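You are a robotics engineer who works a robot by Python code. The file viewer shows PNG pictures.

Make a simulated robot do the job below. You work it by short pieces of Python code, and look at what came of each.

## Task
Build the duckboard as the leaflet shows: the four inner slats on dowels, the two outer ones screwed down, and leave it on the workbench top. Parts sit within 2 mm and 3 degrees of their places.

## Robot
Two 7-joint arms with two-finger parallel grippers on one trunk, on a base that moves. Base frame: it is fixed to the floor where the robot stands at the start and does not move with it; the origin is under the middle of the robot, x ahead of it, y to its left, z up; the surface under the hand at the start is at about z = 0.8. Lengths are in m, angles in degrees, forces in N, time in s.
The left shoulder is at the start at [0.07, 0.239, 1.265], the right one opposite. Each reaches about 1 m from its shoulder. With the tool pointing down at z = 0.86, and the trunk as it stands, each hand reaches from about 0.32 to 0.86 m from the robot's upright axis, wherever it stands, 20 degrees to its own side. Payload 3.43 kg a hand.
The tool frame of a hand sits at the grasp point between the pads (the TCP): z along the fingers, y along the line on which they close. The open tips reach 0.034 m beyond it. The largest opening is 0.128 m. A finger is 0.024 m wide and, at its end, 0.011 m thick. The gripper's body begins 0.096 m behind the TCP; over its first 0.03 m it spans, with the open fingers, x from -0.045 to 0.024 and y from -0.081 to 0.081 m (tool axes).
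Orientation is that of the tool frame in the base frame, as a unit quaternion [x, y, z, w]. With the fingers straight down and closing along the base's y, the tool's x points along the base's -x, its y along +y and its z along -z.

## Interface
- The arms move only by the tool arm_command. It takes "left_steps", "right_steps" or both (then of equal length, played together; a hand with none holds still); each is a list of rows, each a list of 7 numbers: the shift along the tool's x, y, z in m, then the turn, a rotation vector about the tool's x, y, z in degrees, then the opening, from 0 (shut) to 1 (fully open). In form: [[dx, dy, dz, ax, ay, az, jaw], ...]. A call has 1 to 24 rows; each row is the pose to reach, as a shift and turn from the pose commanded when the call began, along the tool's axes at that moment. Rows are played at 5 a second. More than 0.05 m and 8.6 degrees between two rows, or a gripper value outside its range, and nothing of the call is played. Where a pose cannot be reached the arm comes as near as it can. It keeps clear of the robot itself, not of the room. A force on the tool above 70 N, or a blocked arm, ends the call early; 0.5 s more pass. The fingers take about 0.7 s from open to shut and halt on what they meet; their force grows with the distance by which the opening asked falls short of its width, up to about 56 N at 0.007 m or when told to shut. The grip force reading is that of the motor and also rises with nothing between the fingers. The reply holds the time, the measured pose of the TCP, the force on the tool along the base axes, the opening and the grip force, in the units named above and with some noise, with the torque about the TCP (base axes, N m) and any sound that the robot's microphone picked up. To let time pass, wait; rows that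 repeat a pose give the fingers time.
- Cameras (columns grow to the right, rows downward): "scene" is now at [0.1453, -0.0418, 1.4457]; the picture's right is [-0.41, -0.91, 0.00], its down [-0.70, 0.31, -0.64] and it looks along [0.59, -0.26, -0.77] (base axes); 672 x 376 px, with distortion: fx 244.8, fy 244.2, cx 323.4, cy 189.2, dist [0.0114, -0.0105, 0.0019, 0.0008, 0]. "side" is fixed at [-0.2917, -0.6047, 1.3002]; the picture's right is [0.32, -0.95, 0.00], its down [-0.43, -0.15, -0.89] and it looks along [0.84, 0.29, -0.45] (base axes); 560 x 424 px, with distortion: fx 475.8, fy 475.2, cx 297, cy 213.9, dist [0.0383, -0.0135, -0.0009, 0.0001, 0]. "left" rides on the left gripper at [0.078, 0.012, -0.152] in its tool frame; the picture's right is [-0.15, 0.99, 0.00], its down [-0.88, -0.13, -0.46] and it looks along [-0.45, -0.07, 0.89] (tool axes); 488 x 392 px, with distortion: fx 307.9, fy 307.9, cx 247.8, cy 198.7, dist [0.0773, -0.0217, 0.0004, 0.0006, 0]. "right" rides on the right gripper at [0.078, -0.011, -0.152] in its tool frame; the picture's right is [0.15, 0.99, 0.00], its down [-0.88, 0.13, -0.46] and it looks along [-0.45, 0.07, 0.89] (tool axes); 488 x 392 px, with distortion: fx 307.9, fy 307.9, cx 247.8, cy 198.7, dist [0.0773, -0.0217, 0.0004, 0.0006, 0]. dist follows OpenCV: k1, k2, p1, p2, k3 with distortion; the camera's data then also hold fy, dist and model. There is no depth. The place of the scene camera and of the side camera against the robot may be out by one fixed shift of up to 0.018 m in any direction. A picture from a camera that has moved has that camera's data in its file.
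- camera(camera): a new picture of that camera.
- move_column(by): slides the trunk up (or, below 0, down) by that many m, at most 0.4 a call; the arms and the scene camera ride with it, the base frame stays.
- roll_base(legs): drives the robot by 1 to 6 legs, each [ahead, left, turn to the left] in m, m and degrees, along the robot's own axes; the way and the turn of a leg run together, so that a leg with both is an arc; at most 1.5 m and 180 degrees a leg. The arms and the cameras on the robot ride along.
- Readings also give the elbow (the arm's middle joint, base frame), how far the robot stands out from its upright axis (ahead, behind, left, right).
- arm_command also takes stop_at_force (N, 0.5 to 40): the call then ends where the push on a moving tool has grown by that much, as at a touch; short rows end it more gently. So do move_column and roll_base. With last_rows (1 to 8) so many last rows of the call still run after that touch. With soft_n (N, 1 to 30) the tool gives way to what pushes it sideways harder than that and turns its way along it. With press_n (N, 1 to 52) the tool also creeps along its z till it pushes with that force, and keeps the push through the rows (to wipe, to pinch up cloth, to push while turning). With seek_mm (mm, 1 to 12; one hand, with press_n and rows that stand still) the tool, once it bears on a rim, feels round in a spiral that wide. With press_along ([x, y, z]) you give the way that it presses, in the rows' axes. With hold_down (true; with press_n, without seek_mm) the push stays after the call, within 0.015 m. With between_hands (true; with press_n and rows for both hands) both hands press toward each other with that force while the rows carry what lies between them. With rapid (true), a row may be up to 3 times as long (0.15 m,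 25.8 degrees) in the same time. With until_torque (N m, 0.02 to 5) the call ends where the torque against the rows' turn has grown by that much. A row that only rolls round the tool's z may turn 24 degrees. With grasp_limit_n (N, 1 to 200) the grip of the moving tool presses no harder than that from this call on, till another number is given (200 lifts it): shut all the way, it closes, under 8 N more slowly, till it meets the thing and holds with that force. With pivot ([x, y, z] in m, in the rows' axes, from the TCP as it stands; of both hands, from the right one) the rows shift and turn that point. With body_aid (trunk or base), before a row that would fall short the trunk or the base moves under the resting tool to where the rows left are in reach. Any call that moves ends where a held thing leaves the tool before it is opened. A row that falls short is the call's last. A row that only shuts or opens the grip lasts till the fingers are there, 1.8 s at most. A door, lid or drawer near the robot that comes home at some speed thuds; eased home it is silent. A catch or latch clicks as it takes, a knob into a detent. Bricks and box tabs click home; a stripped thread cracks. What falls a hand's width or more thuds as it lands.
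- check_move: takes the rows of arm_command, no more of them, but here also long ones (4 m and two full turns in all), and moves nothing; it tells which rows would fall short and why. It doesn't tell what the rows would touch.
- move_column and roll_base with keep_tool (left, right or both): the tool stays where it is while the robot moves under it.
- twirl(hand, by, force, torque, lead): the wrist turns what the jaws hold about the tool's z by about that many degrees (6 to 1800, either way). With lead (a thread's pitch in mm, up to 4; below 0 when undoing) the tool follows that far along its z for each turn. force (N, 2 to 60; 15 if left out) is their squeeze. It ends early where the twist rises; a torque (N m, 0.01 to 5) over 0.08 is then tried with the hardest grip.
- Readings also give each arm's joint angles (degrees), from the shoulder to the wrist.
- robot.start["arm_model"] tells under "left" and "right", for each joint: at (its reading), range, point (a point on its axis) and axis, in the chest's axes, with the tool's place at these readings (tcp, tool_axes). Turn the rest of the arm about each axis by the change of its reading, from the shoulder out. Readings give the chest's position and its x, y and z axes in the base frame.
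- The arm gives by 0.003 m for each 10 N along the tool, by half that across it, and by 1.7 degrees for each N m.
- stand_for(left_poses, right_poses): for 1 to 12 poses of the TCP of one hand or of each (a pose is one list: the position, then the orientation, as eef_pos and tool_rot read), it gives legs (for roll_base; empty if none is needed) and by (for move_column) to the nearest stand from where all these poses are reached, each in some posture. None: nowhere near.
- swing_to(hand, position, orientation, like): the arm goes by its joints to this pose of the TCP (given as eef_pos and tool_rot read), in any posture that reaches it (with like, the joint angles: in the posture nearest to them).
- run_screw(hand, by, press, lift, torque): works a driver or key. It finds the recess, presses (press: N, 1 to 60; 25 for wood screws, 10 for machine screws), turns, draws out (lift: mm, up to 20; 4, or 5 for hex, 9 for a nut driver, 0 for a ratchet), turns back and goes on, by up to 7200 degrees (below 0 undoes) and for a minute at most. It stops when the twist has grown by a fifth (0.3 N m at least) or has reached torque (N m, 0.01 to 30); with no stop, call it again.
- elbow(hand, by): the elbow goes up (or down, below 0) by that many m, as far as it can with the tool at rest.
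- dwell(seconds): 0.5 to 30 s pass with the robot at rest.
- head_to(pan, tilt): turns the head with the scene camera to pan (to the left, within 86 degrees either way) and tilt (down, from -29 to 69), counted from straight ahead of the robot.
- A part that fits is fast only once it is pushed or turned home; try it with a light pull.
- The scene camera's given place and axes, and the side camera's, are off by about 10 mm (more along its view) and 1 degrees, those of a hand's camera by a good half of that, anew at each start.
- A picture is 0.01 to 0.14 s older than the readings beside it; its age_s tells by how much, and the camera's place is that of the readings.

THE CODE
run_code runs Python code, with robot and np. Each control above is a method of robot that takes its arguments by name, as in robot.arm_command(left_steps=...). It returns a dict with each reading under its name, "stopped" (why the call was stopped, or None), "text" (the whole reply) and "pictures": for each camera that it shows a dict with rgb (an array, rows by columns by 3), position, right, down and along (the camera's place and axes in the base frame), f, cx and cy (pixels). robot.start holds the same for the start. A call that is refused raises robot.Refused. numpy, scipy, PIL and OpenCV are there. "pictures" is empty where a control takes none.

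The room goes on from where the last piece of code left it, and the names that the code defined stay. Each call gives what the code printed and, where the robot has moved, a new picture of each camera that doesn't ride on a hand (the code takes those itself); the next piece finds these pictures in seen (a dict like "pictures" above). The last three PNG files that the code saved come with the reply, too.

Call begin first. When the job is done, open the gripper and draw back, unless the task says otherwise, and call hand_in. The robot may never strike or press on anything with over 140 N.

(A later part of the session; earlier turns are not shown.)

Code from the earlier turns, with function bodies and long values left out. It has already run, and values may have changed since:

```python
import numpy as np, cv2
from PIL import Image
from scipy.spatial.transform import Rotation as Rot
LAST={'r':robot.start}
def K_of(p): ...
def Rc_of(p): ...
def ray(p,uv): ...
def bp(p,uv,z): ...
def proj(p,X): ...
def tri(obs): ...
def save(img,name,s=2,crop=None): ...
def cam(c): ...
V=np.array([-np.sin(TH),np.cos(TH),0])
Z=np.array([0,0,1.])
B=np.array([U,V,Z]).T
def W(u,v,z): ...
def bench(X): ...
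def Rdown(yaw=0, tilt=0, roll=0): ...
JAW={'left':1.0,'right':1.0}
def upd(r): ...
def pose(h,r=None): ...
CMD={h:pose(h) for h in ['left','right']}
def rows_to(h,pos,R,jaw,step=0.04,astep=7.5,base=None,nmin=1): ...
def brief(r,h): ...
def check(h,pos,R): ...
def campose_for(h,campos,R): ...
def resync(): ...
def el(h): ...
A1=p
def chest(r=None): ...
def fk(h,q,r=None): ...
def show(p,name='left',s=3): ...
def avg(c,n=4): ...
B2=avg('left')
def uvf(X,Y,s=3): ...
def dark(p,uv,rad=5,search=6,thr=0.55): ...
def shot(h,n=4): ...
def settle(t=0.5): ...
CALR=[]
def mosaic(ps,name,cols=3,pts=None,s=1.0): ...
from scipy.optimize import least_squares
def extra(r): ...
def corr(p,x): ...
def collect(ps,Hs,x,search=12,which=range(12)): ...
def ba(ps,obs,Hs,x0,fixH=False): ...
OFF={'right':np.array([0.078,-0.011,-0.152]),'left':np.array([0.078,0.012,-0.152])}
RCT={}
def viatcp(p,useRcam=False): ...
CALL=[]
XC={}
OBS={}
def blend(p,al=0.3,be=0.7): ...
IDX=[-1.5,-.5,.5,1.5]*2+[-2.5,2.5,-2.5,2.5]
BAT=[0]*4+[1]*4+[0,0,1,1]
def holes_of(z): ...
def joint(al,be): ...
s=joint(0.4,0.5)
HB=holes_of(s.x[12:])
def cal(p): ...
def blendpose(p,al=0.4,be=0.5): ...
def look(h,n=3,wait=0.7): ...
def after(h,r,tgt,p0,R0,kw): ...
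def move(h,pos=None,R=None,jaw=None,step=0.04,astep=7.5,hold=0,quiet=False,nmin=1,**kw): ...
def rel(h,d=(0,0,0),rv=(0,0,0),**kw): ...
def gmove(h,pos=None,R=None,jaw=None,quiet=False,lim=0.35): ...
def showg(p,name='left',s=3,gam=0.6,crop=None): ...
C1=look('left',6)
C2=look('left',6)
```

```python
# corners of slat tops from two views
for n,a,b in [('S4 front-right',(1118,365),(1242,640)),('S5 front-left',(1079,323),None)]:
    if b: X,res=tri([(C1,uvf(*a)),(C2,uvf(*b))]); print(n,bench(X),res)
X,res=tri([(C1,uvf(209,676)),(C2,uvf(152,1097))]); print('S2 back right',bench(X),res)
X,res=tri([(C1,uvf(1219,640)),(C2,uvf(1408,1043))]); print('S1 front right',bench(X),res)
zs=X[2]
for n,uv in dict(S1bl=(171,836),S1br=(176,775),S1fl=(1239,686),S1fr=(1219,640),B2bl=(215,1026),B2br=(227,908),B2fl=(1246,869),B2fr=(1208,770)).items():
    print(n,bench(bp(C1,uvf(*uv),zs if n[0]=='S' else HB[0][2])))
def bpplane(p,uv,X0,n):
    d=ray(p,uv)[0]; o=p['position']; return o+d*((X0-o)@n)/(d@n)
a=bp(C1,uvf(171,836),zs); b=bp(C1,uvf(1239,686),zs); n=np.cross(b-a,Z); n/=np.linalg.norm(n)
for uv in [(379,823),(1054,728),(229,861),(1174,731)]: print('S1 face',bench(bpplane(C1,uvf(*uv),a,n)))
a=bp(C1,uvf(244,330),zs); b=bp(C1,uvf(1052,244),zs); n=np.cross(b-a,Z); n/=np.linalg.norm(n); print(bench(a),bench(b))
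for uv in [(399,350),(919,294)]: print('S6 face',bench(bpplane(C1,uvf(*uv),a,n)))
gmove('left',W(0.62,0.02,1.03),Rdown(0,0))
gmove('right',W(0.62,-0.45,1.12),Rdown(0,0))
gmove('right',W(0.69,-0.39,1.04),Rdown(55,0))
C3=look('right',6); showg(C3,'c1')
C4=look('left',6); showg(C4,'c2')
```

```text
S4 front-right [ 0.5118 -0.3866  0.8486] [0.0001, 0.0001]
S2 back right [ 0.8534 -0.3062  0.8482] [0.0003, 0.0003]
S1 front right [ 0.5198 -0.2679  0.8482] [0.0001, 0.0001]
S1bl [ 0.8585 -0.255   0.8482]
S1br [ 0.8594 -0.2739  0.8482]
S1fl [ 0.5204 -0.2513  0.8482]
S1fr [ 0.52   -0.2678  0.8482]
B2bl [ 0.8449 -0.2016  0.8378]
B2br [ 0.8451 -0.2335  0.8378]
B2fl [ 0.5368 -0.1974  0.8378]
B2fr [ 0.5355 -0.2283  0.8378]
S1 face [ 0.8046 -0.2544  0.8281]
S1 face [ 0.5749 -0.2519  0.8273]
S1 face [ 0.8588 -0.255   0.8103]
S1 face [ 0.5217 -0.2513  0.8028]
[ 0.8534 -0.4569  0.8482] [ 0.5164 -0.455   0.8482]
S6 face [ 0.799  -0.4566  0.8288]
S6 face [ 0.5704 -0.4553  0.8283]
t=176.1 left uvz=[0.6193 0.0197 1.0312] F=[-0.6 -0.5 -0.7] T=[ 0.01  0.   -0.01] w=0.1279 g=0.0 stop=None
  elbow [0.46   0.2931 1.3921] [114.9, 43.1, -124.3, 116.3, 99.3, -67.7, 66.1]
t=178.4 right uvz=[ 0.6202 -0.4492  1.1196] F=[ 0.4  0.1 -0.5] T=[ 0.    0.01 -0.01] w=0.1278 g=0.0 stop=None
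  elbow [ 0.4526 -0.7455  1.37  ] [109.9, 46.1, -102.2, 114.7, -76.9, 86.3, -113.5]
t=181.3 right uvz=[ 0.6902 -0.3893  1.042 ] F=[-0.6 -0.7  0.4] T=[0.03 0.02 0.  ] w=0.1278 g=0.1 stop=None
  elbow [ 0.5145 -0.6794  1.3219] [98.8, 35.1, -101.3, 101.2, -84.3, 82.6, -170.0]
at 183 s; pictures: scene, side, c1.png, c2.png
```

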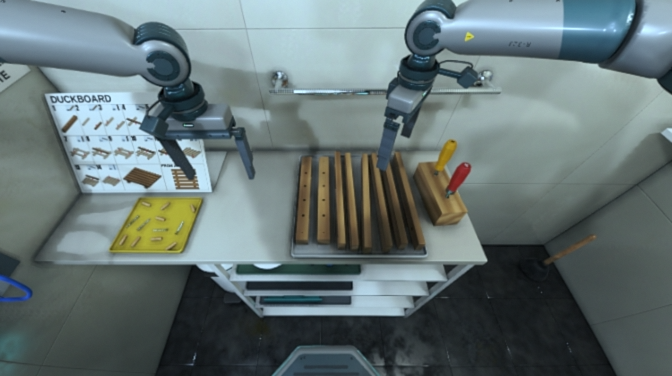

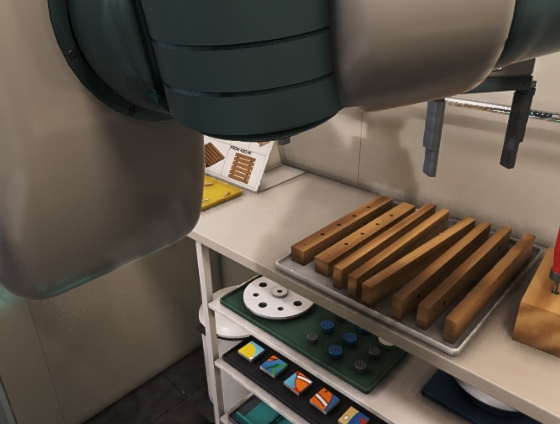

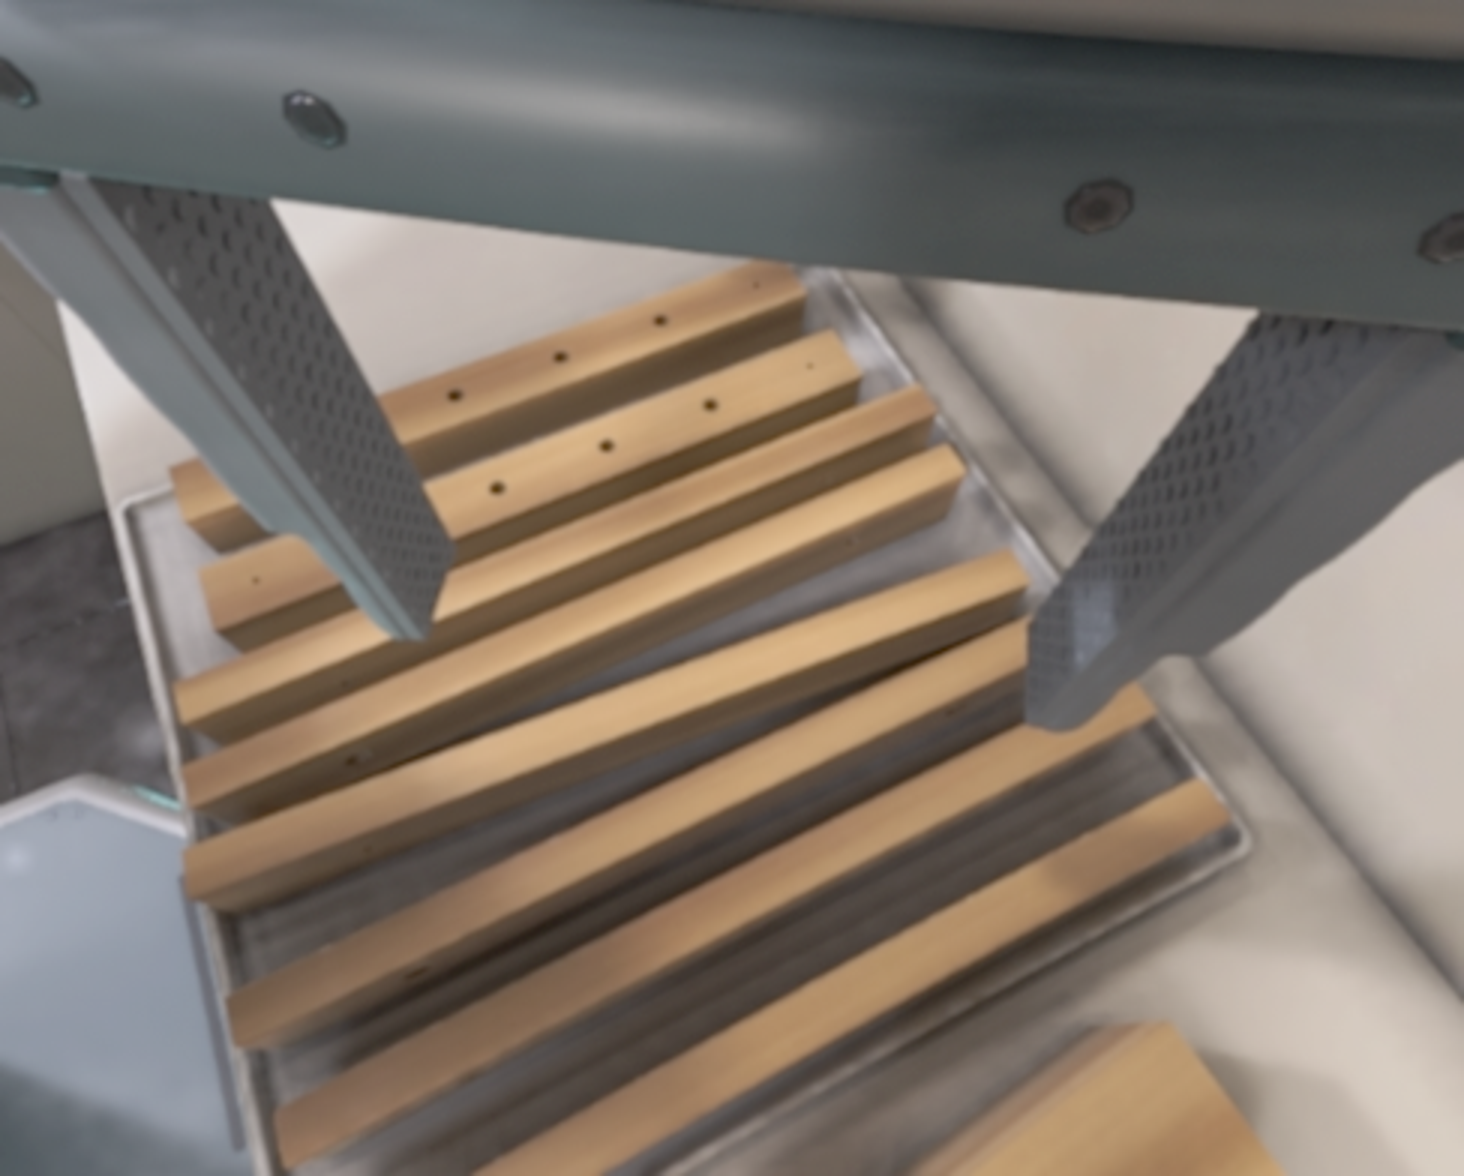

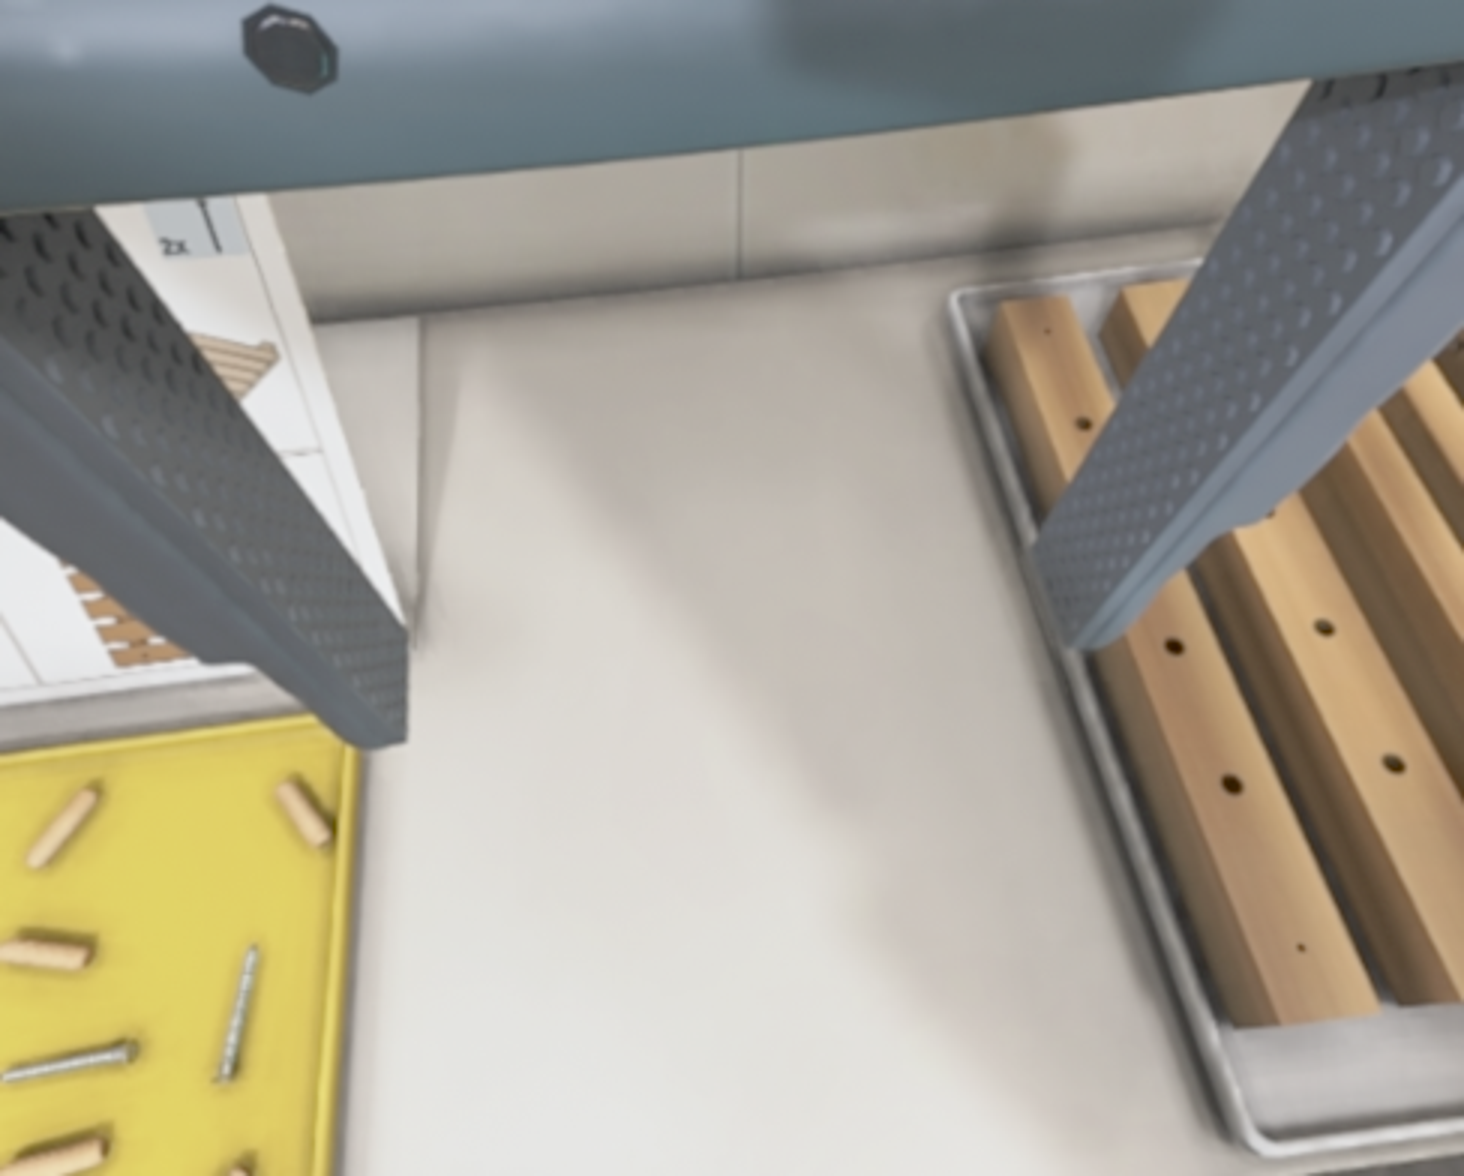

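```python
B2c=None
for n,uv,z in [('tray bl',(950,293),0.818),('tray fl',(1252,1150),0.818),('leaf base back',(420,318),0.806),('leaf base front',(416,640),0.806),('wall1',(500,308),0.805),('wall2',(900,262),0.805),('yel br',(362,750),0.815),('yel fr',(338,1170),0.815),('leaf edge',(272,195),0.9)]:
    print(n,bench(bp(C4,uvf(*uv),z)))
print('yellow dowel',bench(bp(C4,uvf(34,866),0.812)),bench(bp(C4,uvf(95,790),0.812)))
print('screw',bench(bp(C4,uvf(253,945),0.811)),bench(bp(C4,uvf(224,1081),0.811)))
X,res=tri([(C4,uvf(950,293)),(C3,uvf(815,255))]); print(bench(X),res)
X,res=tri([(C4,uvf(1252,1150)),(C3,uvf(120,503))]); print(bench(X),res)
print('front',bench(bp(C4,uvf(1400,1172),0.805)),bench(bp(C3,uvf(60,300),0.805)))
gmove('right',W(0.60,-0.42,1.12),Rdown(0,0))
gmove('left',W(0.60,0.10,0.97),Rdown(20,0))
gmove('left',W(0.61,0.20,0.93),Rdown(40,5))
C5=look('left',6); show(C5,'c1')
```

```text
tray bl [ 0.8721 -0.1326  0.818 ]
tray fl [ 0.5022 -0.1268  0.818 ]
leaf base back [0.9083 0.1363 0.806 ]
leaf base front [0.7249 0.1391 0.806 ]
wall1 [0.9105 0.0957 0.805 ]
wall2 [ 0.9102 -0.1182  0.805 ]
yel br [0.6761 0.1568 0.815 ]
yel fr [0.5391 0.1582 0.815 ]
leaf edge [0.8888 0.1681 0.9   ]
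yellow dowel [0.6522 0.2717 0.812 ] [0.6776 0.2553 0.812 ]
screw [0.6115 0.1929 0.811 ] [0.5703 0.1979 0.811 ]
[ 0.8758 -0.1348  0.8133] [0.0005, 0.0005]
[ 0.5029 -0.1286  0.8133] [0.0013, 0.0013]
front [ 0.4893 -0.1761  0.805 ] [0.4996 0.0203 0.805 ]
t=184.9 right uvz=[ 0.6003 -0.4199  1.12  ] F=[-0.1 -0.7 -0.6] T=[ 0.02 -0.04  0.03] w=0.1278 g=0.0 stop=None
  elbow [ 0.4643 -0.7284  1.3783] [109.8, 43.6, -101.2, 118.3, -76.6, 85.6, -107.2]
t=187.2 left uvz=[0.5992 0.0993 0.97  ] F=[ 0.6 -0.3  0.1] T=[ 0.01  0.03 -0.03] w=0.1279 g=0.2 stop=None
  elbow [0.4116 0.3545 1.3302] [107.3, 54.9, -123.1, 118.0, 90.1, -69.0, 80.2]
  elbow moved [0.4116 0.3545 1.3302] -> [0.4249 0.3295 1.3862]
  elbow moved [0.3912 0.3728 1.3355] -> [0.4057 0.3496 1.3801]
  elbow moved [0.38   0.3797 1.3432] -> [0.3863 0.3638 1.3642]
t=193.3 left uvz=[0.6099 0.1995 0.9292] F=[ 0.7 -0.3 -0.8] T=[-0.01  0.02  0.03] w=0.1279 g=0.1 stop=None
  elbow [0.3821 0.3738 1.3517] [115.9, 58.4, -143.1, 113.3, 84.8, -56.9, 92.1]
at 194 s; pictures: scene, side, c1.png
```

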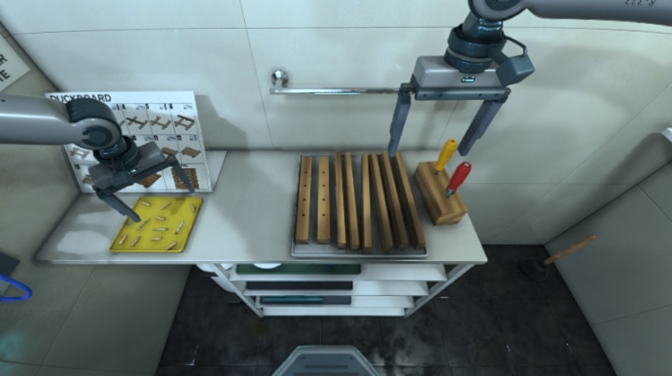

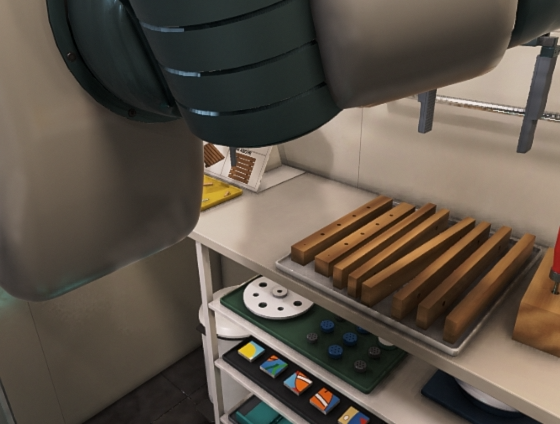

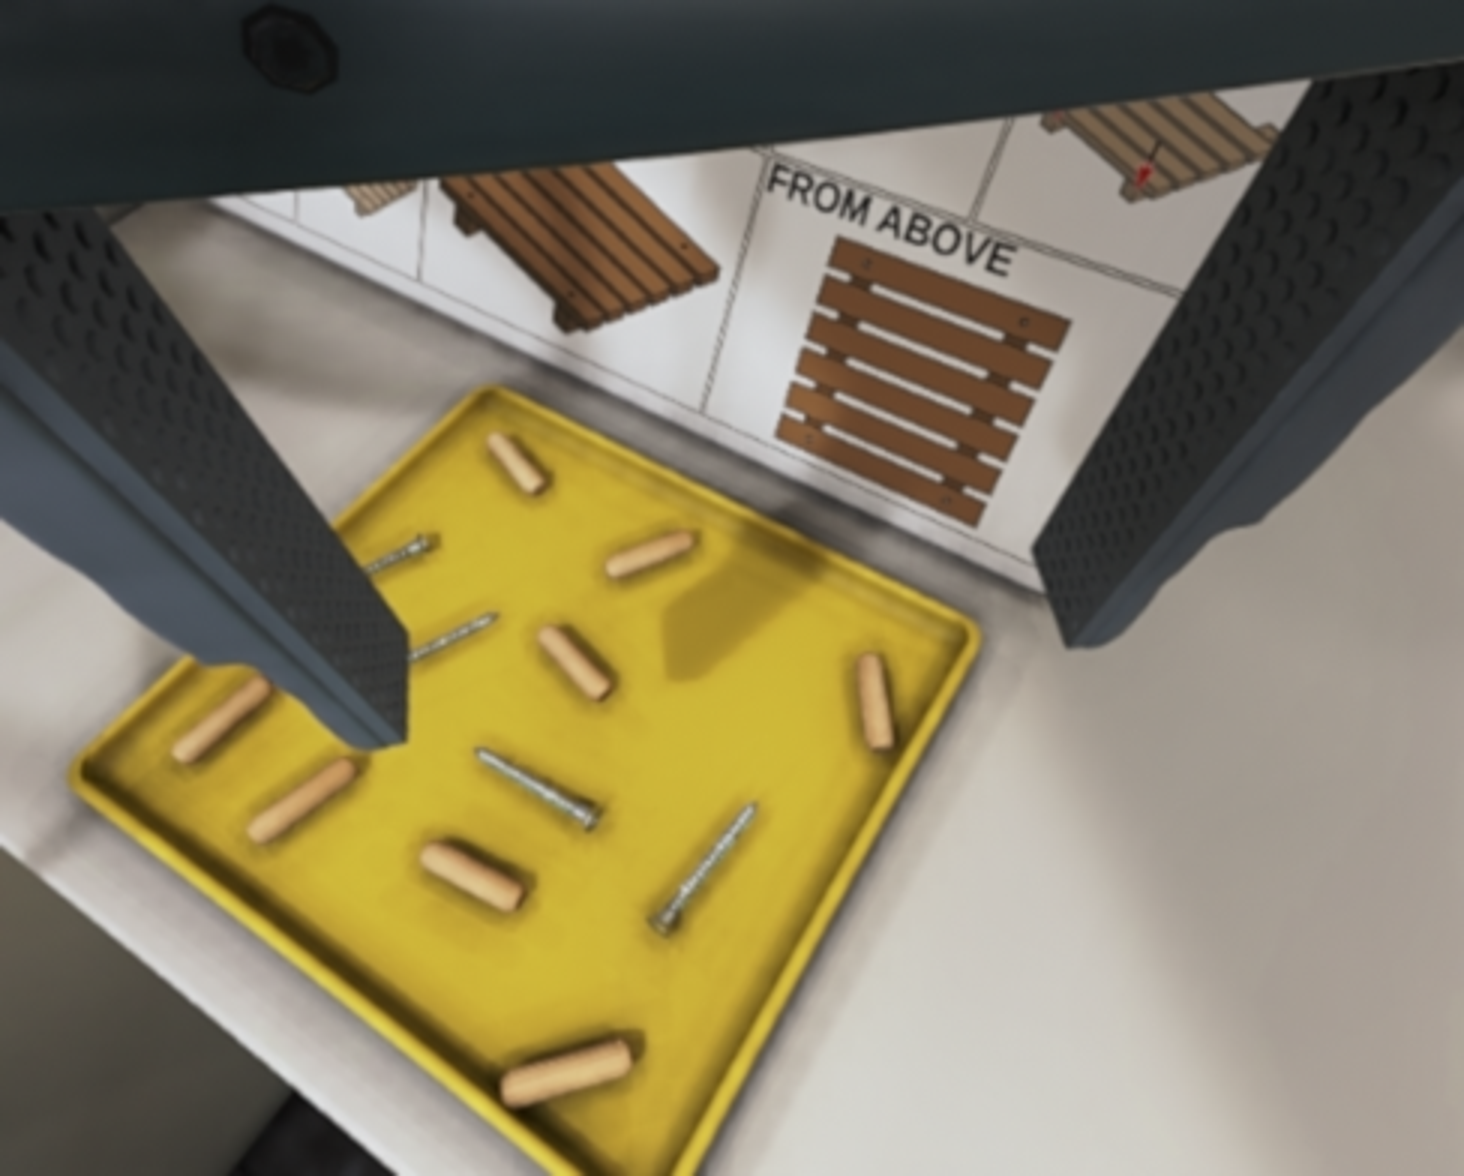

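```python
gmove('left',W(0.60,0.12,0.97),Rdown(20,0))
gmove('left',W(0.60,0.02,1.03),Rdown(0,0))
gmove('right',W(0.66,-0.47,1.13),Rdown(0,-10))
C6=look('right',4); show(C6,'c1')
gmove('right',W(0.62,-0.46,1.12),Rdown(-30,25))
C7=look('right',4); show(C7,'c2')
```

```text
elbow moved [0.3775 0.3749 1.3488] -> [0.3819 0.372  1.3601]
  elbow moved [0.3856 0.3707 1.3499] -> [0.3873 0.3601 1.3713]
  elbow moved [0.3918 0.3619 1.3587] -> [0.4032 0.3472 1.3876]
t=198.9 left uvz=[0.5992 0.1207 0.9712] F=[ 0.8  0.1 -0.2] T=[-0.01  0.04 -0.02] w=0.1279 g=0.1 stop=None
  elbow [0.4095 0.3445 1.3805] [118.4, 52.0, -139.8, 117.3, 94.3, -58.7, 76.5]
t=201.5 left uvz=[0.5994 0.0192 1.0321] F=[-0.1  0.   0.2] T=[ 0.01  0.01 -0.03] w=0.1279 g=0.0 stop=None
  elbow [0.4503 0.3045 1.3807] [112.7, 45.5, -120.6, 120.2, 96.9, -70.1, 69.2]
t=202.5 right uvz=[ 0.6599 -0.4713  1.1297] F=[0.4 0.1 0.1] T=[ 0.   -0.01 -0.01] w=0.1278 g=0.1 stop=None
  elbow [ 0.4699 -0.7259  1.3659] [107.6, 42.7, -102.0, 98.5, -69.4, 93.7, -125.7]
t=205.1 right uvz=[ 0.6199 -0.46    1.1218] F=[0.7 0.  0.4] T=[ 0.02  0.01 -0.01] w=0.1278 g=0.1 stop=None
  elbow [ 0.4498 -0.7358  1.3952] [114.5, 44.3, -107.6, 130.4, -99.9, 88.7, -65.4]
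at 206 s; pictures: scene, side, c1.png, c2.png
```

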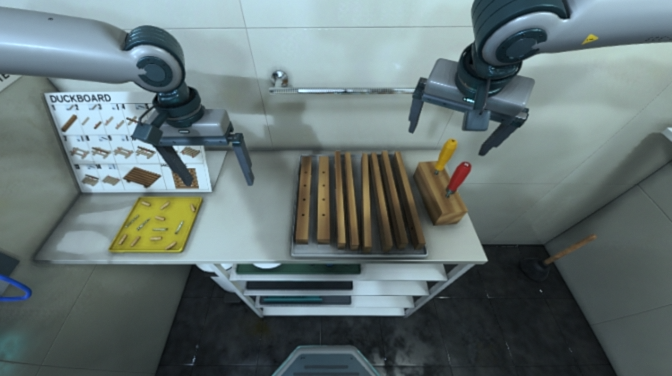

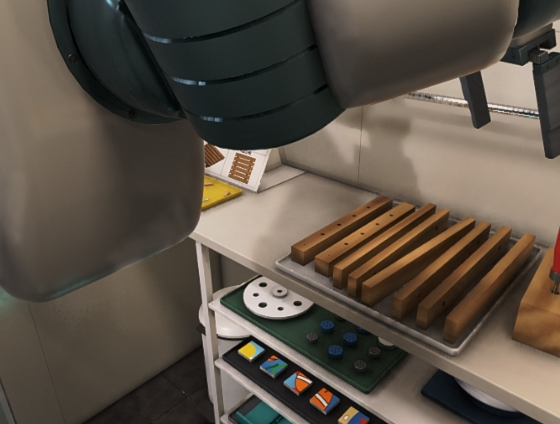

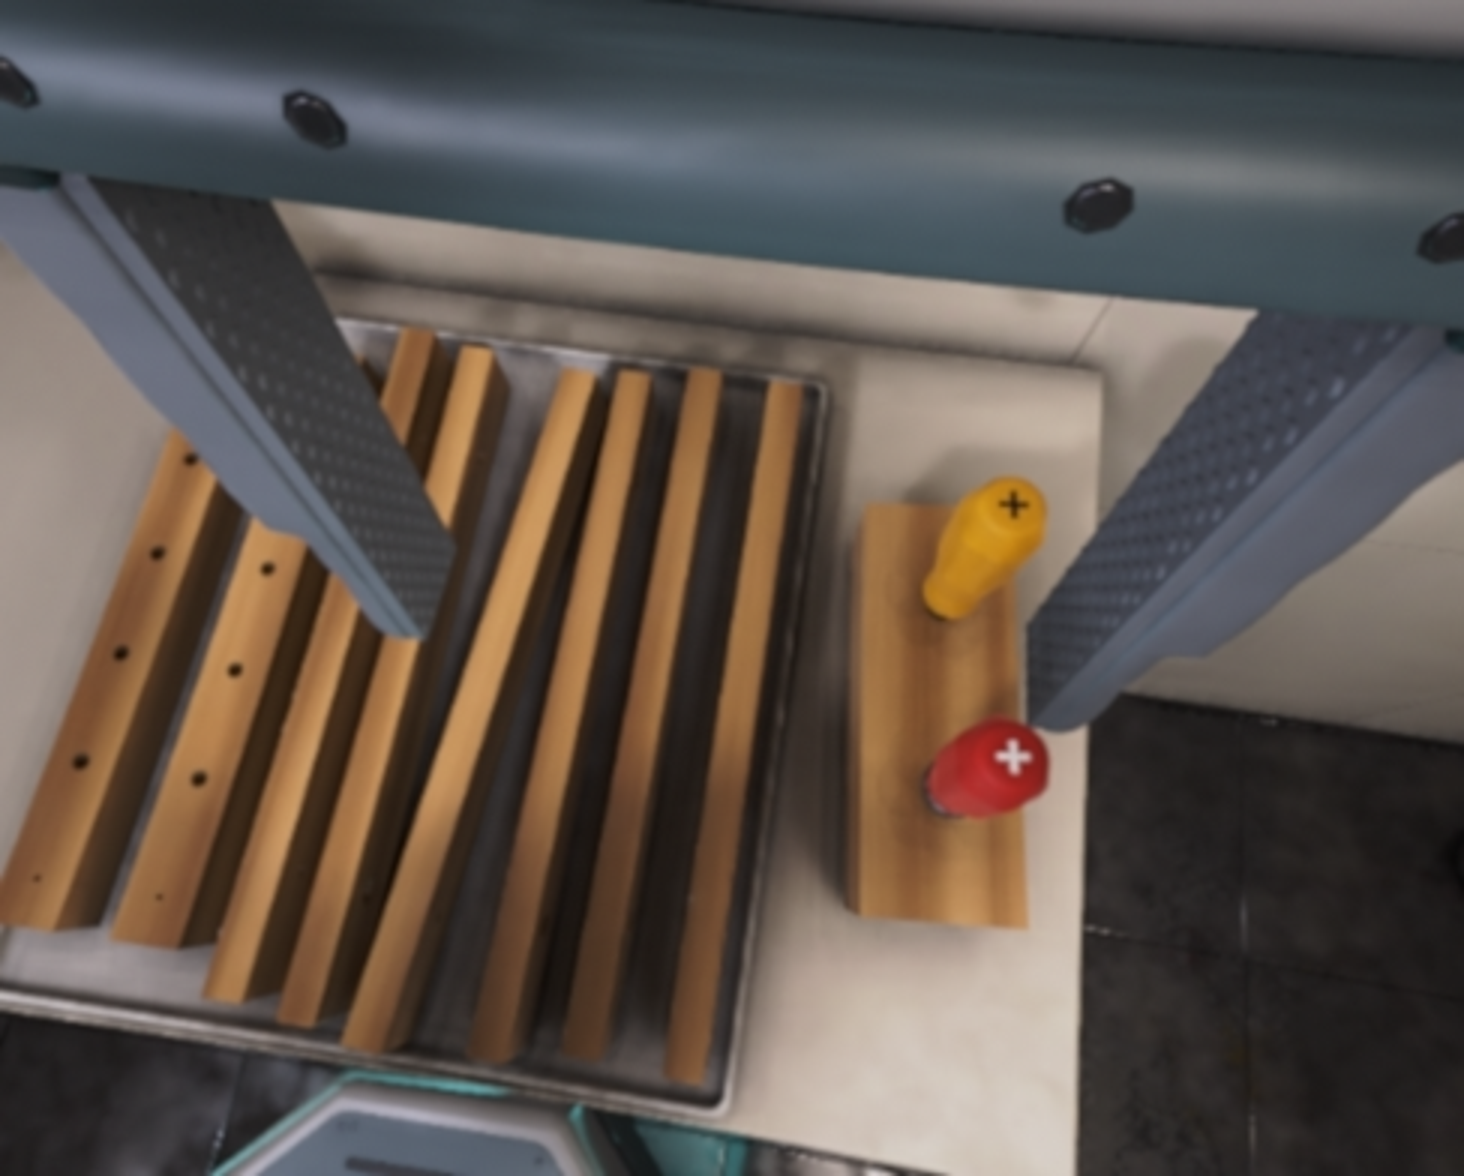

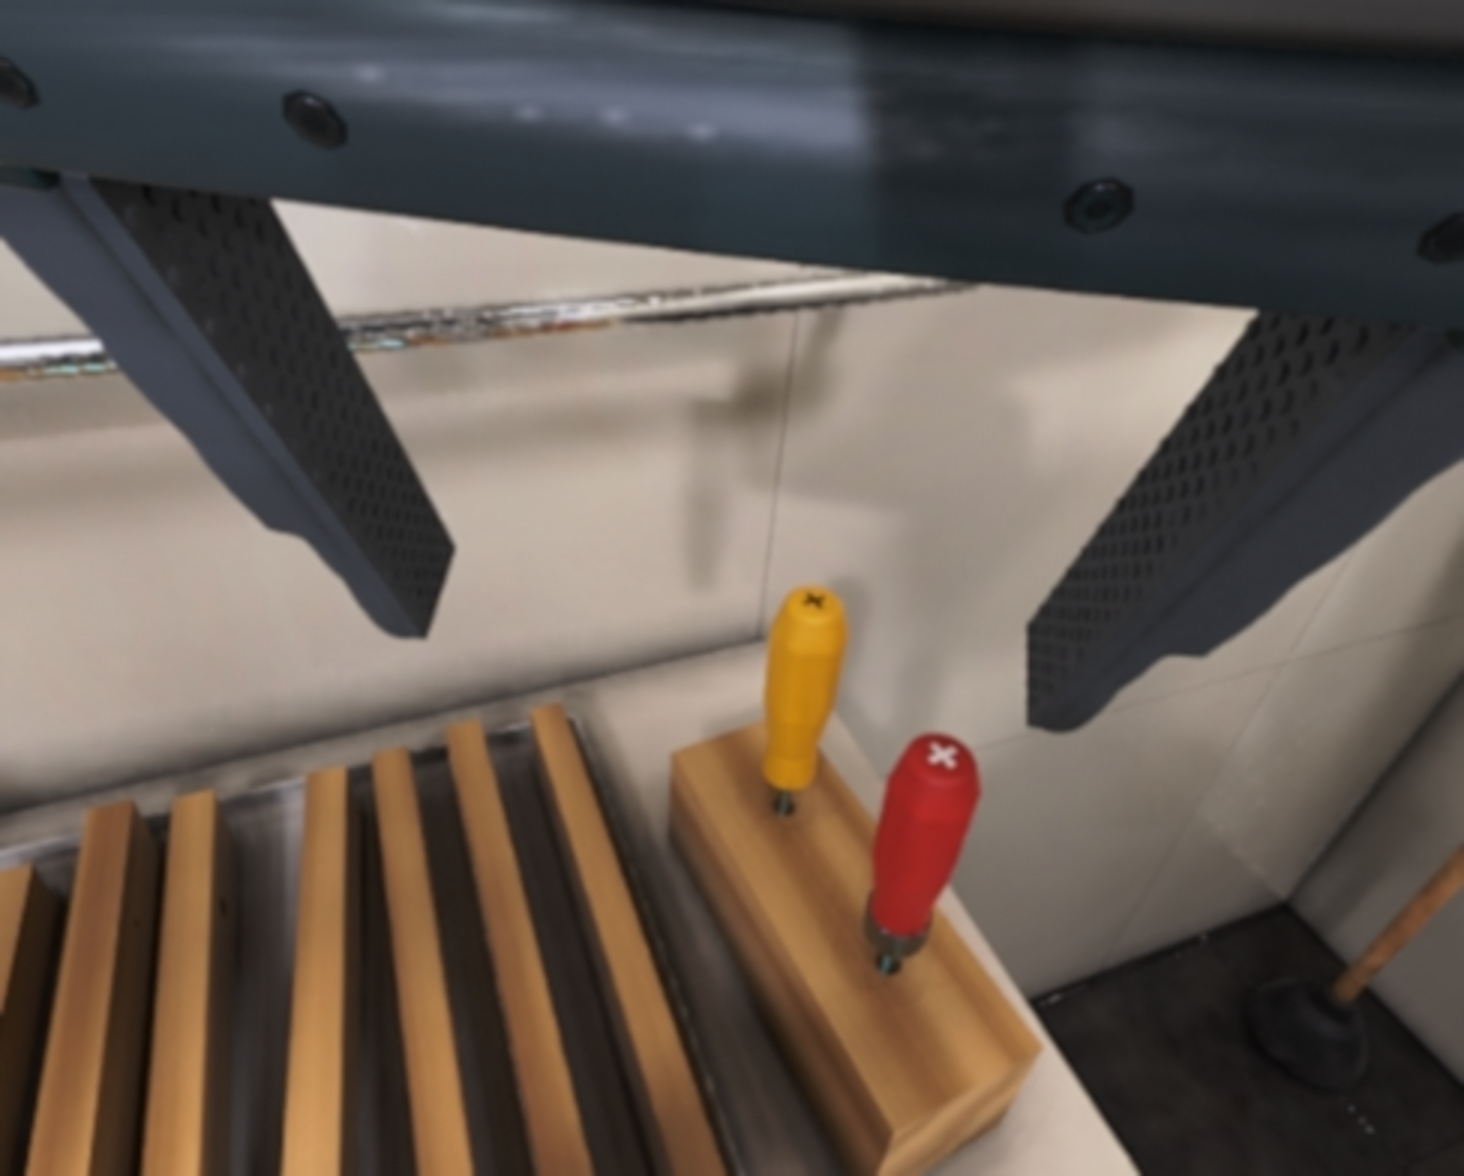

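```python
for n,a,b in [('yellow top',(1014,503),(814,599)),('red top',(1012,756),(942,754)),('block back-left',(865,503),(672,756)),('block front-left',(860,912),(891,1137)),('block front-right',(1027,928),(1043,1050)),('tray back-right',(827,382),(570,712))]:
    X,res=tri([(C6,uvf(*a)),(C7,uvf(*b))]); print(n,bench(X),res)
for n,a,b in [('yellow hole',(541,306),(784,806)),('red hole',(755,269),(888,964))]:
    X,res=tri([(C2,uvf(*a)),(C7,uvf(*b))]); print(n,bench(X),res)
print('tray fr',bench(bp(C6,uvf(728,1106),0.8135)),'bench right',bench(bp(C6,uvf(1083,1000),0.804)),bench(bp(C6,uvf(1102,372),0.804)), 'front',bench(bp(C6,uvf(900,1160),0.804)))
# rail: intersect planes from two views
sc=seen['scene']
def plane(p,a,b):
    n=np.cross(ray(p,a)[0],ray(p,b)[0]); return n/np.linalg.norm(n),p['position']
n1,o1=plane(C7,uvf(20,362),uvf(900,288)); n2,o2=plane(sc,(275,91),(410,91))
for v in (-0.1,-0.5):
    X=np.linalg.solve(np.array([n1,n2,V]),np.array([n1@o1,n2@o2,v])); print('rail',bench(X))
d=ray(sc,(269,91))[0]; print(bench(sc['position']+d*(0.85-bench(sc['position'])[0])/bench(d)[0]))
d=ray(sc,(280,78))[0]; print(bench(sc['position']+d*(0.905-bench(sc['position'])[0])/bench(d)[0]))
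```

```text
yellow top [ 0.7355 -0.5544  0.9944] [0.0003, 0.0003]
red top [ 0.6498 -0.5578  0.9954] [0.0003, 0.0003]
block back-left [ 0.7827 -0.5151  0.8628] [0.0005, 0.0005]
block front-left [ 0.5931 -0.531   0.8604] [0.0001, 0.0001]
block front-right [ 0.5978 -0.6011  0.8637] [0.0001, 0.0001]
tray back-right [ 0.8804 -0.4884  0.8046] [0.0016, 0.0016]
yellow hole [ 0.7319 -0.554   0.8695] [0.0011, 0.0011]
red hole [ 0.6467 -0.5605  0.8695] [0.0012, 0.0012]
tray fr [ 0.5015 -0.485   0.8135] bench right [ 0.5692 -0.6443  0.804 ] [ 0.9047 -0.6455  0.804 ] front [ 0.4907 -0.5649  0.804 ]
rail [ 0.8929 -0.1     1.0563]
rail [ 0.9338 -0.5     1.0314]
[ 0.85   -0.0723  1.0815]
[ 0.905  -0.0974  1.089 ]
at 206 s; pictures: none, as the robot has not moved
```

```python
b2=corr(B2,XC['left']); a1=corr(A1,XC['left'])
X,res=tri([(b2,uvf(650,622)),(a1,uvf(798,909))]); print('leaflet corner',bench(X),res)
gmove('right',W(0.56,-0.50,1.12),Rdown(0,0))
gmove('left',W(0.69,-0.07,0.92),Rdown(-90,0))
P1=look('left'); 
move('left',W(0.69,-0.09,0.855))
r=move('left',W(0.69,-0.09,0.825),step=0.002,stop_at_force=3); print(extra(r))
P2=look('left'); print(bench(P2['tcp'][0]),LAST['r']['left_wrist_force']); show(P2,'c1',2)
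```

```text
leaflet corner [0.7195 0.1407 0.8049] [0.0004, 0.0004]
t=208.2 right uvz=[ 0.5596 -0.4994  1.1189] F=[0.7 0.5 0.4] T=[-0.01 -0.01  0.  ] w=0.1278 g=0.1 stop=None
  elbow [ 0.3915 -0.7965  1.3663] [113.7, 56.2, -104.6, 125.5, -77.0, 86.8, -112.8]
t=213.2 left uvz=[ 0.6916 -0.071   0.9201] F=[-0.1  0.8  0.2] T=[ 0.02 -0.03  0.01] w=0.1279 g=0.0 stop=None
  elbow [0.5421 0.1986 1.3   ] [96.7, 28.7, -117.6, 98.0, 92.8, -65.1, -22.8]
t=215.1 left uvz=[ 0.6898 -0.0892  0.8561] F=[-0.5  0.  -0.7] T=[-0.01 -0.02 -0.02] w=0.1279 g=0.0 stop=None
t=218.4 left uvz=[ 0.6906 -0.0894  0.8338] F=[ 0.4 -0.5  0.4] T=[ 0.01  0.03 -0.01] w=0.1279 g=0.1 stop=stopped in row 14 (left hand): the force on the tool changed by as much as was asked; the commanded pose now lies on the row's line, as far along as the tool got
left joints allow a turn about the tool's z of: [150.0, -190.0] | stops so far: 1 | stopped in row 14 (left hand): the force on the tool changed by as much as was asked; the commanded pose now lies on the row's line, as far along as the tool got
[ 0.6901 -0.0894  0.834 ] [-0.3, -1.0, -0.2]
at 219 s; pictures: scene, side, c1.png
```

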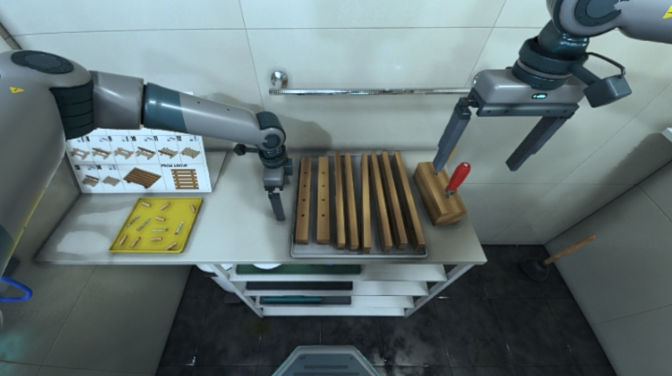

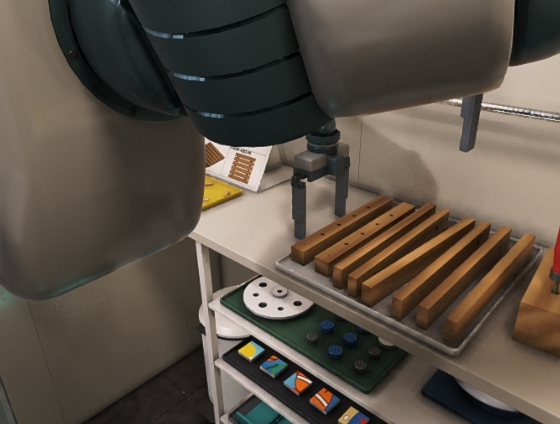

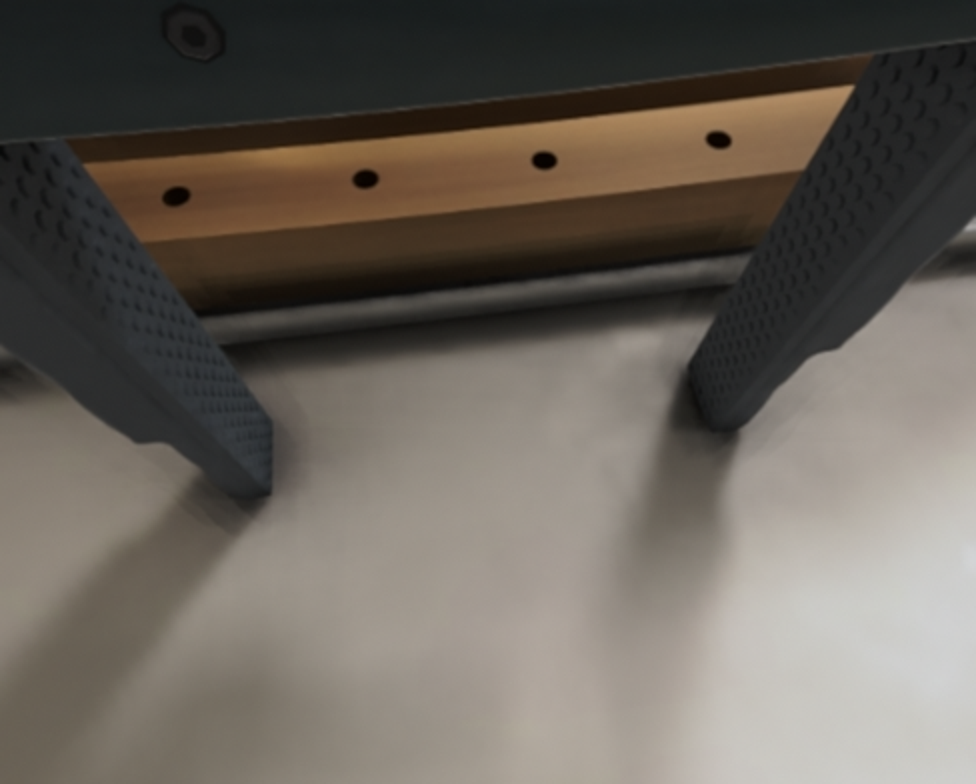

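```python
def toolcam(h):
    # calibrated camera in the tool frame
    Rc=RCT[h].as_matrix(); x=XC[h]; p=dict(f=307.9,fy=307.9,cx=247.8,cy=198.7,dist=np.array([0.0773,-0.0217,0.0004,0.0006,0]),position=OFF[h].copy(),right=Rc[:,0],down=Rc[:,1],along=Rc[:,2])
    return corr(p,x)
def todisp(uv,s=3): return (np.array([487,391])-np.array(uv)+0.5)*s-0.5
for h,pts in [('left',[(408,632),(406,740),(1033,550),(1068,646)]),('right',[(454,547),(427,637),(1027,625),(1029,724)])]:
    tc=toolcam(h); print(h,tc['position'])
    for (x,y),m in zip([(-0.012,0.064),(0.012,0.064),(-0.012,-0.064),(0.012,-0.064)],pts):
        print((x,y),todisp(proj(tc,[x,y,0.034])),m,bpplane(tc,uvf(*m),np.array([0,y,0]),np.array([0,1.,0])),bpplane(tc,uvf(*m),np.array([0,0,0.034]),np.array([0,0,1.])))
print(bench(bp(P2,dark(P2,proj(P2,HB[1]),6,8),HB[1][2])),bench(HB[1]))
```

```text
left [ 0.0756  0.0151 -0.1372]
(-0.012, 0.064) [415.2702 630.2342] (408, 632) [-0.0094  0.064   0.0291] [-0.0118  0.0654  0.034 ]
(0.012, 0.064) [414.9017 743.8722] (406, 740) [0.0131 0.064  0.0284] [0.011  0.0657 0.034 ]
(-0.012, -0.064) [1025.9474  545.6243] (1033, 550) [-0.0095 -0.064   0.0316] [-0.0107 -0.0651  0.034 ]
(0.012, -0.064) [1063.4063  648.543 ] (1068, 646) [ 0.0125 -0.064   0.0317] [ 0.0116 -0.0651  0.034 ]
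right [ 0.0801 -0.0103 -0.1544]
(-0.012, 0.064) [460.3775 549.4276] (454, 547) [-0.0104  0.064   0.03  ] [-0.0124  0.0656  0.034 ]
(0.012, 0.064) [430.3779 644.9086] (427, 637) [0.0115 0.064  0.0309] [0.0103 0.0653 0.034 ]
(-0.012, -0.064) [1022.3266  623.302 ] (1027, 625) [-0.0101 -0.064   0.0305] [-0.0117 -0.065   0.034 ]
(0.012, -0.064) [1022.6035  727.341 ] (1029, 724) [ 0.0127 -0.064   0.0295] [ 0.0111 -0.0653  0.034 ]
[ 0.6636 -0.1564  0.8378] [ 0.663  -0.1567  0.8378]
at 219 s; pictures: none, as the robot has not moved
```

```python
move('left',W(0.69,-0.110,0.8362),Rdown(-90,0))
r=move('left',W(0.69,-0.145,0.8362),step=0.0016,stop_at_force=16); print(extra(r))
P3=look('left'); print(bench(P3['tcp'][0]),LAST['r']['left_wrist_force']); show(P3,'c1',2)
```

```text
t=220.2 left uvz=[ 0.6903 -0.1104  0.8368] F=[-0.6  0.1  0.5] T=[-0.01  0.01  0.  ] w=0.1279 g=0.1 stop=None
t=223.2 left uvz=[ 0.6906 -0.1171  0.8369] F=[1.1 6.  0.3] T=[ 0.08 -0.07 -0.26] w=0.1279 g=0.1 stop=stopped in row 12 (left hand): the force on the tool changed by as much as was asked; the commanded pose now lies on the row's line, as far along as the tool got
left joints allow a turn about the tool's z of: [150.0, -190.0] | stops so far: 1 | stopped in row 12 (left hand): the force on the tool changed by as much as was asked; the commanded pose now lies on the row's line, as far along as the tool got
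[ 0.6901 -0.1171  0.8366] [2.8, 3.7, 0.4]
at 224 s; pictures: scene, side, c1.png
```

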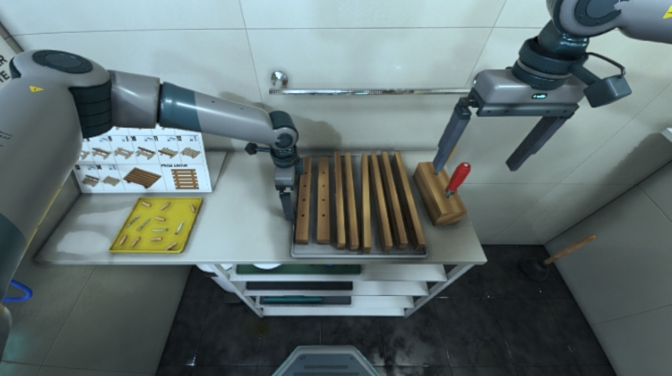

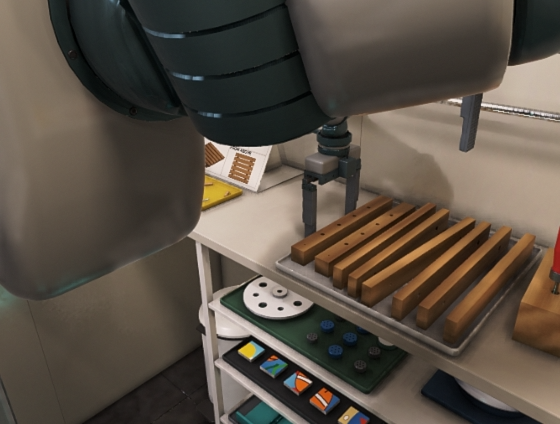

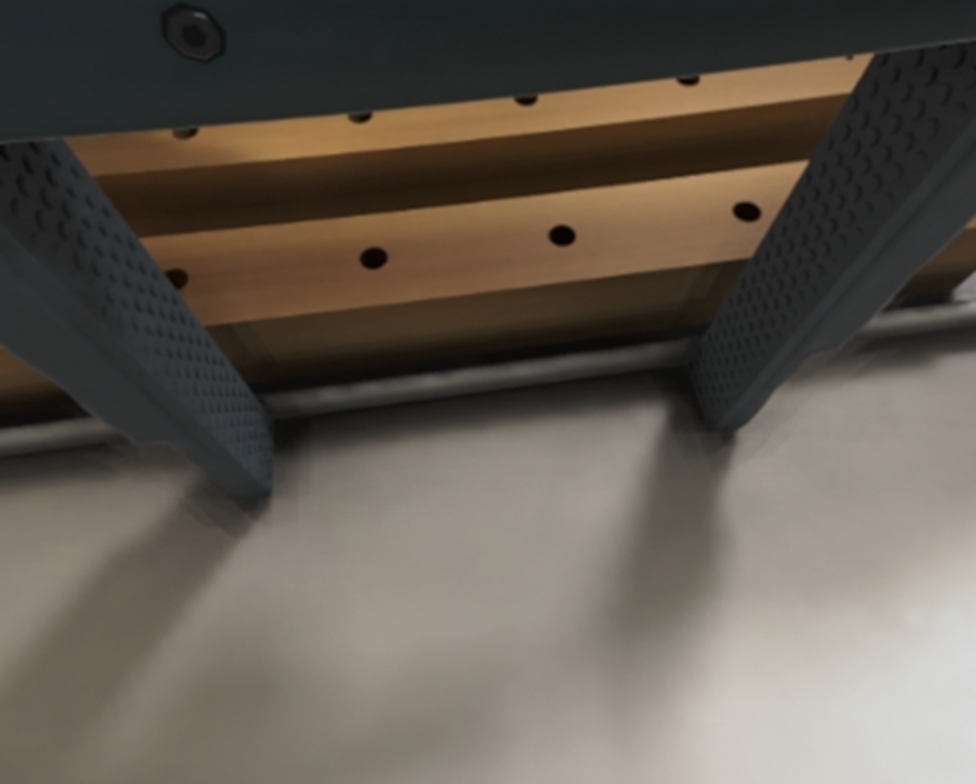

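```python
for j in (1,2): print(bench(bp(P3,dark(P3,proj(P3,HB[j]),6,8),HB[1][2]))-bench(HB[j]))
move('left',W(0.69,-0.114,0.8362),Rdown(-90,0))
r=move('left',W(0.69,-0.135,0.8362),step=0.001,stop_at_force=24); print(extra(r))
P3=look('left'); print(bench(P3['tcp'][0]),LAST['r']['left_wrist_force'])
for j in (1,2):
    d=dark(P3,proj(P3,HB[j]),6,18)
    if d is not None: print(bench(bp(P3,d,HB[1][2]))-bench(HB[j]))
rel('left',(0,0.01,0))
```

```text
[ 0.0005 -0.      0.    ]
[0.0006 0.0001 0.    ]
t=224.4 left uvz=[ 0.6911 -0.1164  0.8342] F=[1.3 0.9 1.5] T=[ 0.02  0.05 -0.08] w=0.1279 g=0.0 stop=None
t=229.2 left uvz=[ 0.6888 -0.1287  0.8366] F=[ 5.5 13.6  2.8] T=[ 0.29 -0.11 -0.39] w=0.1279 g=0.0 stop=None
left joints allow a turn about the tool's z of: [150.0, -190.0] | stops so far: 1
[ 0.6892 -0.1297  0.8363] [5.3, 13.5, 2.6]
[-0.0006 -0.0127  0.    ]
[-0.0003 -0.0123  0.    ]
t=231.3 left uvz=[ 0.6893 -0.1255  0.8362] F=[-0.4  0.3 -1.3] T=[ 0.   -0.02  0.  ] w=0.1279 g=0.0 stop=None
at 231 s; pictures: scene, side
```

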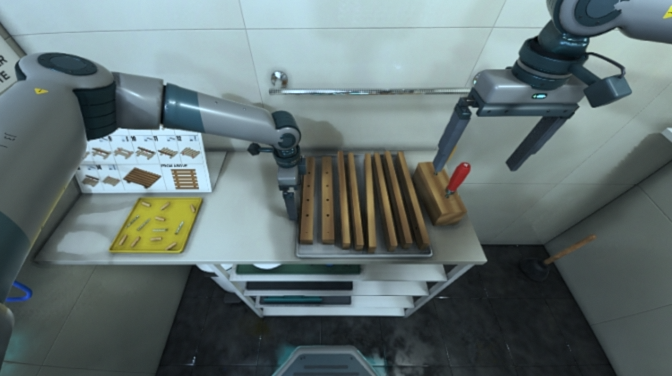

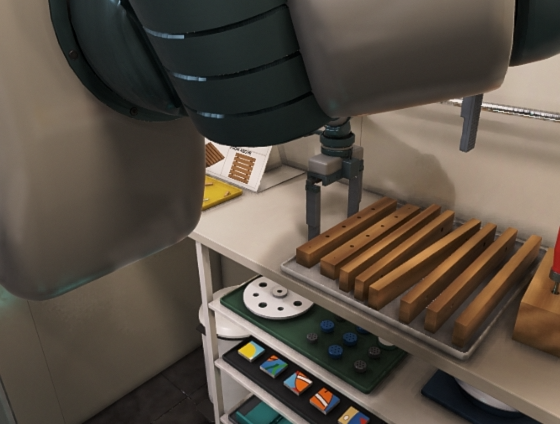

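```python
r=move('left',W(0.69,-0.148,0.8362),step=0.001,stop_at_force=25)
if not r['stopped']: r=move('left',W(0.69,-0.159,0.8362),step=0.001,stop_at_force=12)
rel('left',(0,0.012,0)); 
gmove('left',W(0.69,-0.13,0.93),Rdown(-90,0))
P3=look('left'); show(P3,'c1',2)
sh=W(0,-0.035,0)
for j in (0,1,2,3,4,7):
    d=dark(P3,proj(P3,HB[j]+sh),5,16)
    if d is not None: print(j,bench(bp(P3,d,HB[1][2]))-bench(HB[j]))
C6=look('right'); show(C6,'c2',2)
```

```text
t=237.5 left uvz=[ 0.6907 -0.1445  0.8361] F=[ 4.5 18.   5.1] T=[ 0.35 -0.03 -0.3 ] w=0.1279 g=0.0 stop=None
t=240.2 left uvz=[ 0.6923 -0.159   0.8366] F=[ 3.9 13.3  1.6] T=[ 0.28 -0.02 -0.21] w=0.1279 g=0.1 stop=None
  SHORT 0.0061 1.0 [87.0, 17.5, -117.2, 88.4, 87.6, -61.4, -17.3] left joints allow a turn about the tool's z of: [150.0, -190.0] | stops so far: 1
t=240.9 left uvz=[ 0.6912 -0.1529  0.8363] F=[1.3 1.1 0.7] T=[-0.02 -0.06  0.  ] w=0.1279 g=0.1 stop=None
t=242.9 left uvz=[ 0.6897 -0.1301  0.9284] F=[-0.3  0.4  1. ] T=[-0.01 -0.02 -0.01] w=0.1279 g=0.1 stop=None
  elbow [0.5559 0.1539 1.2997] [96.9, 22.2, -115.4, 96.2, 94.1, -66.7, -18.2]
0 [ 0.0013 -0.0418  0.    ]
1 [ 0.0013 -0.0412  0.    ]
2 [ 0.0013 -0.0404  0.    ]
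3 [ 0.0012 -0.0398  0.    ]
4 [ 0.0018 -0.0419  0.    ]
7 [ 0.0016 -0.0397  0.    ]
at 244 s; pictures: scene, side, c1.png, c2.png
```

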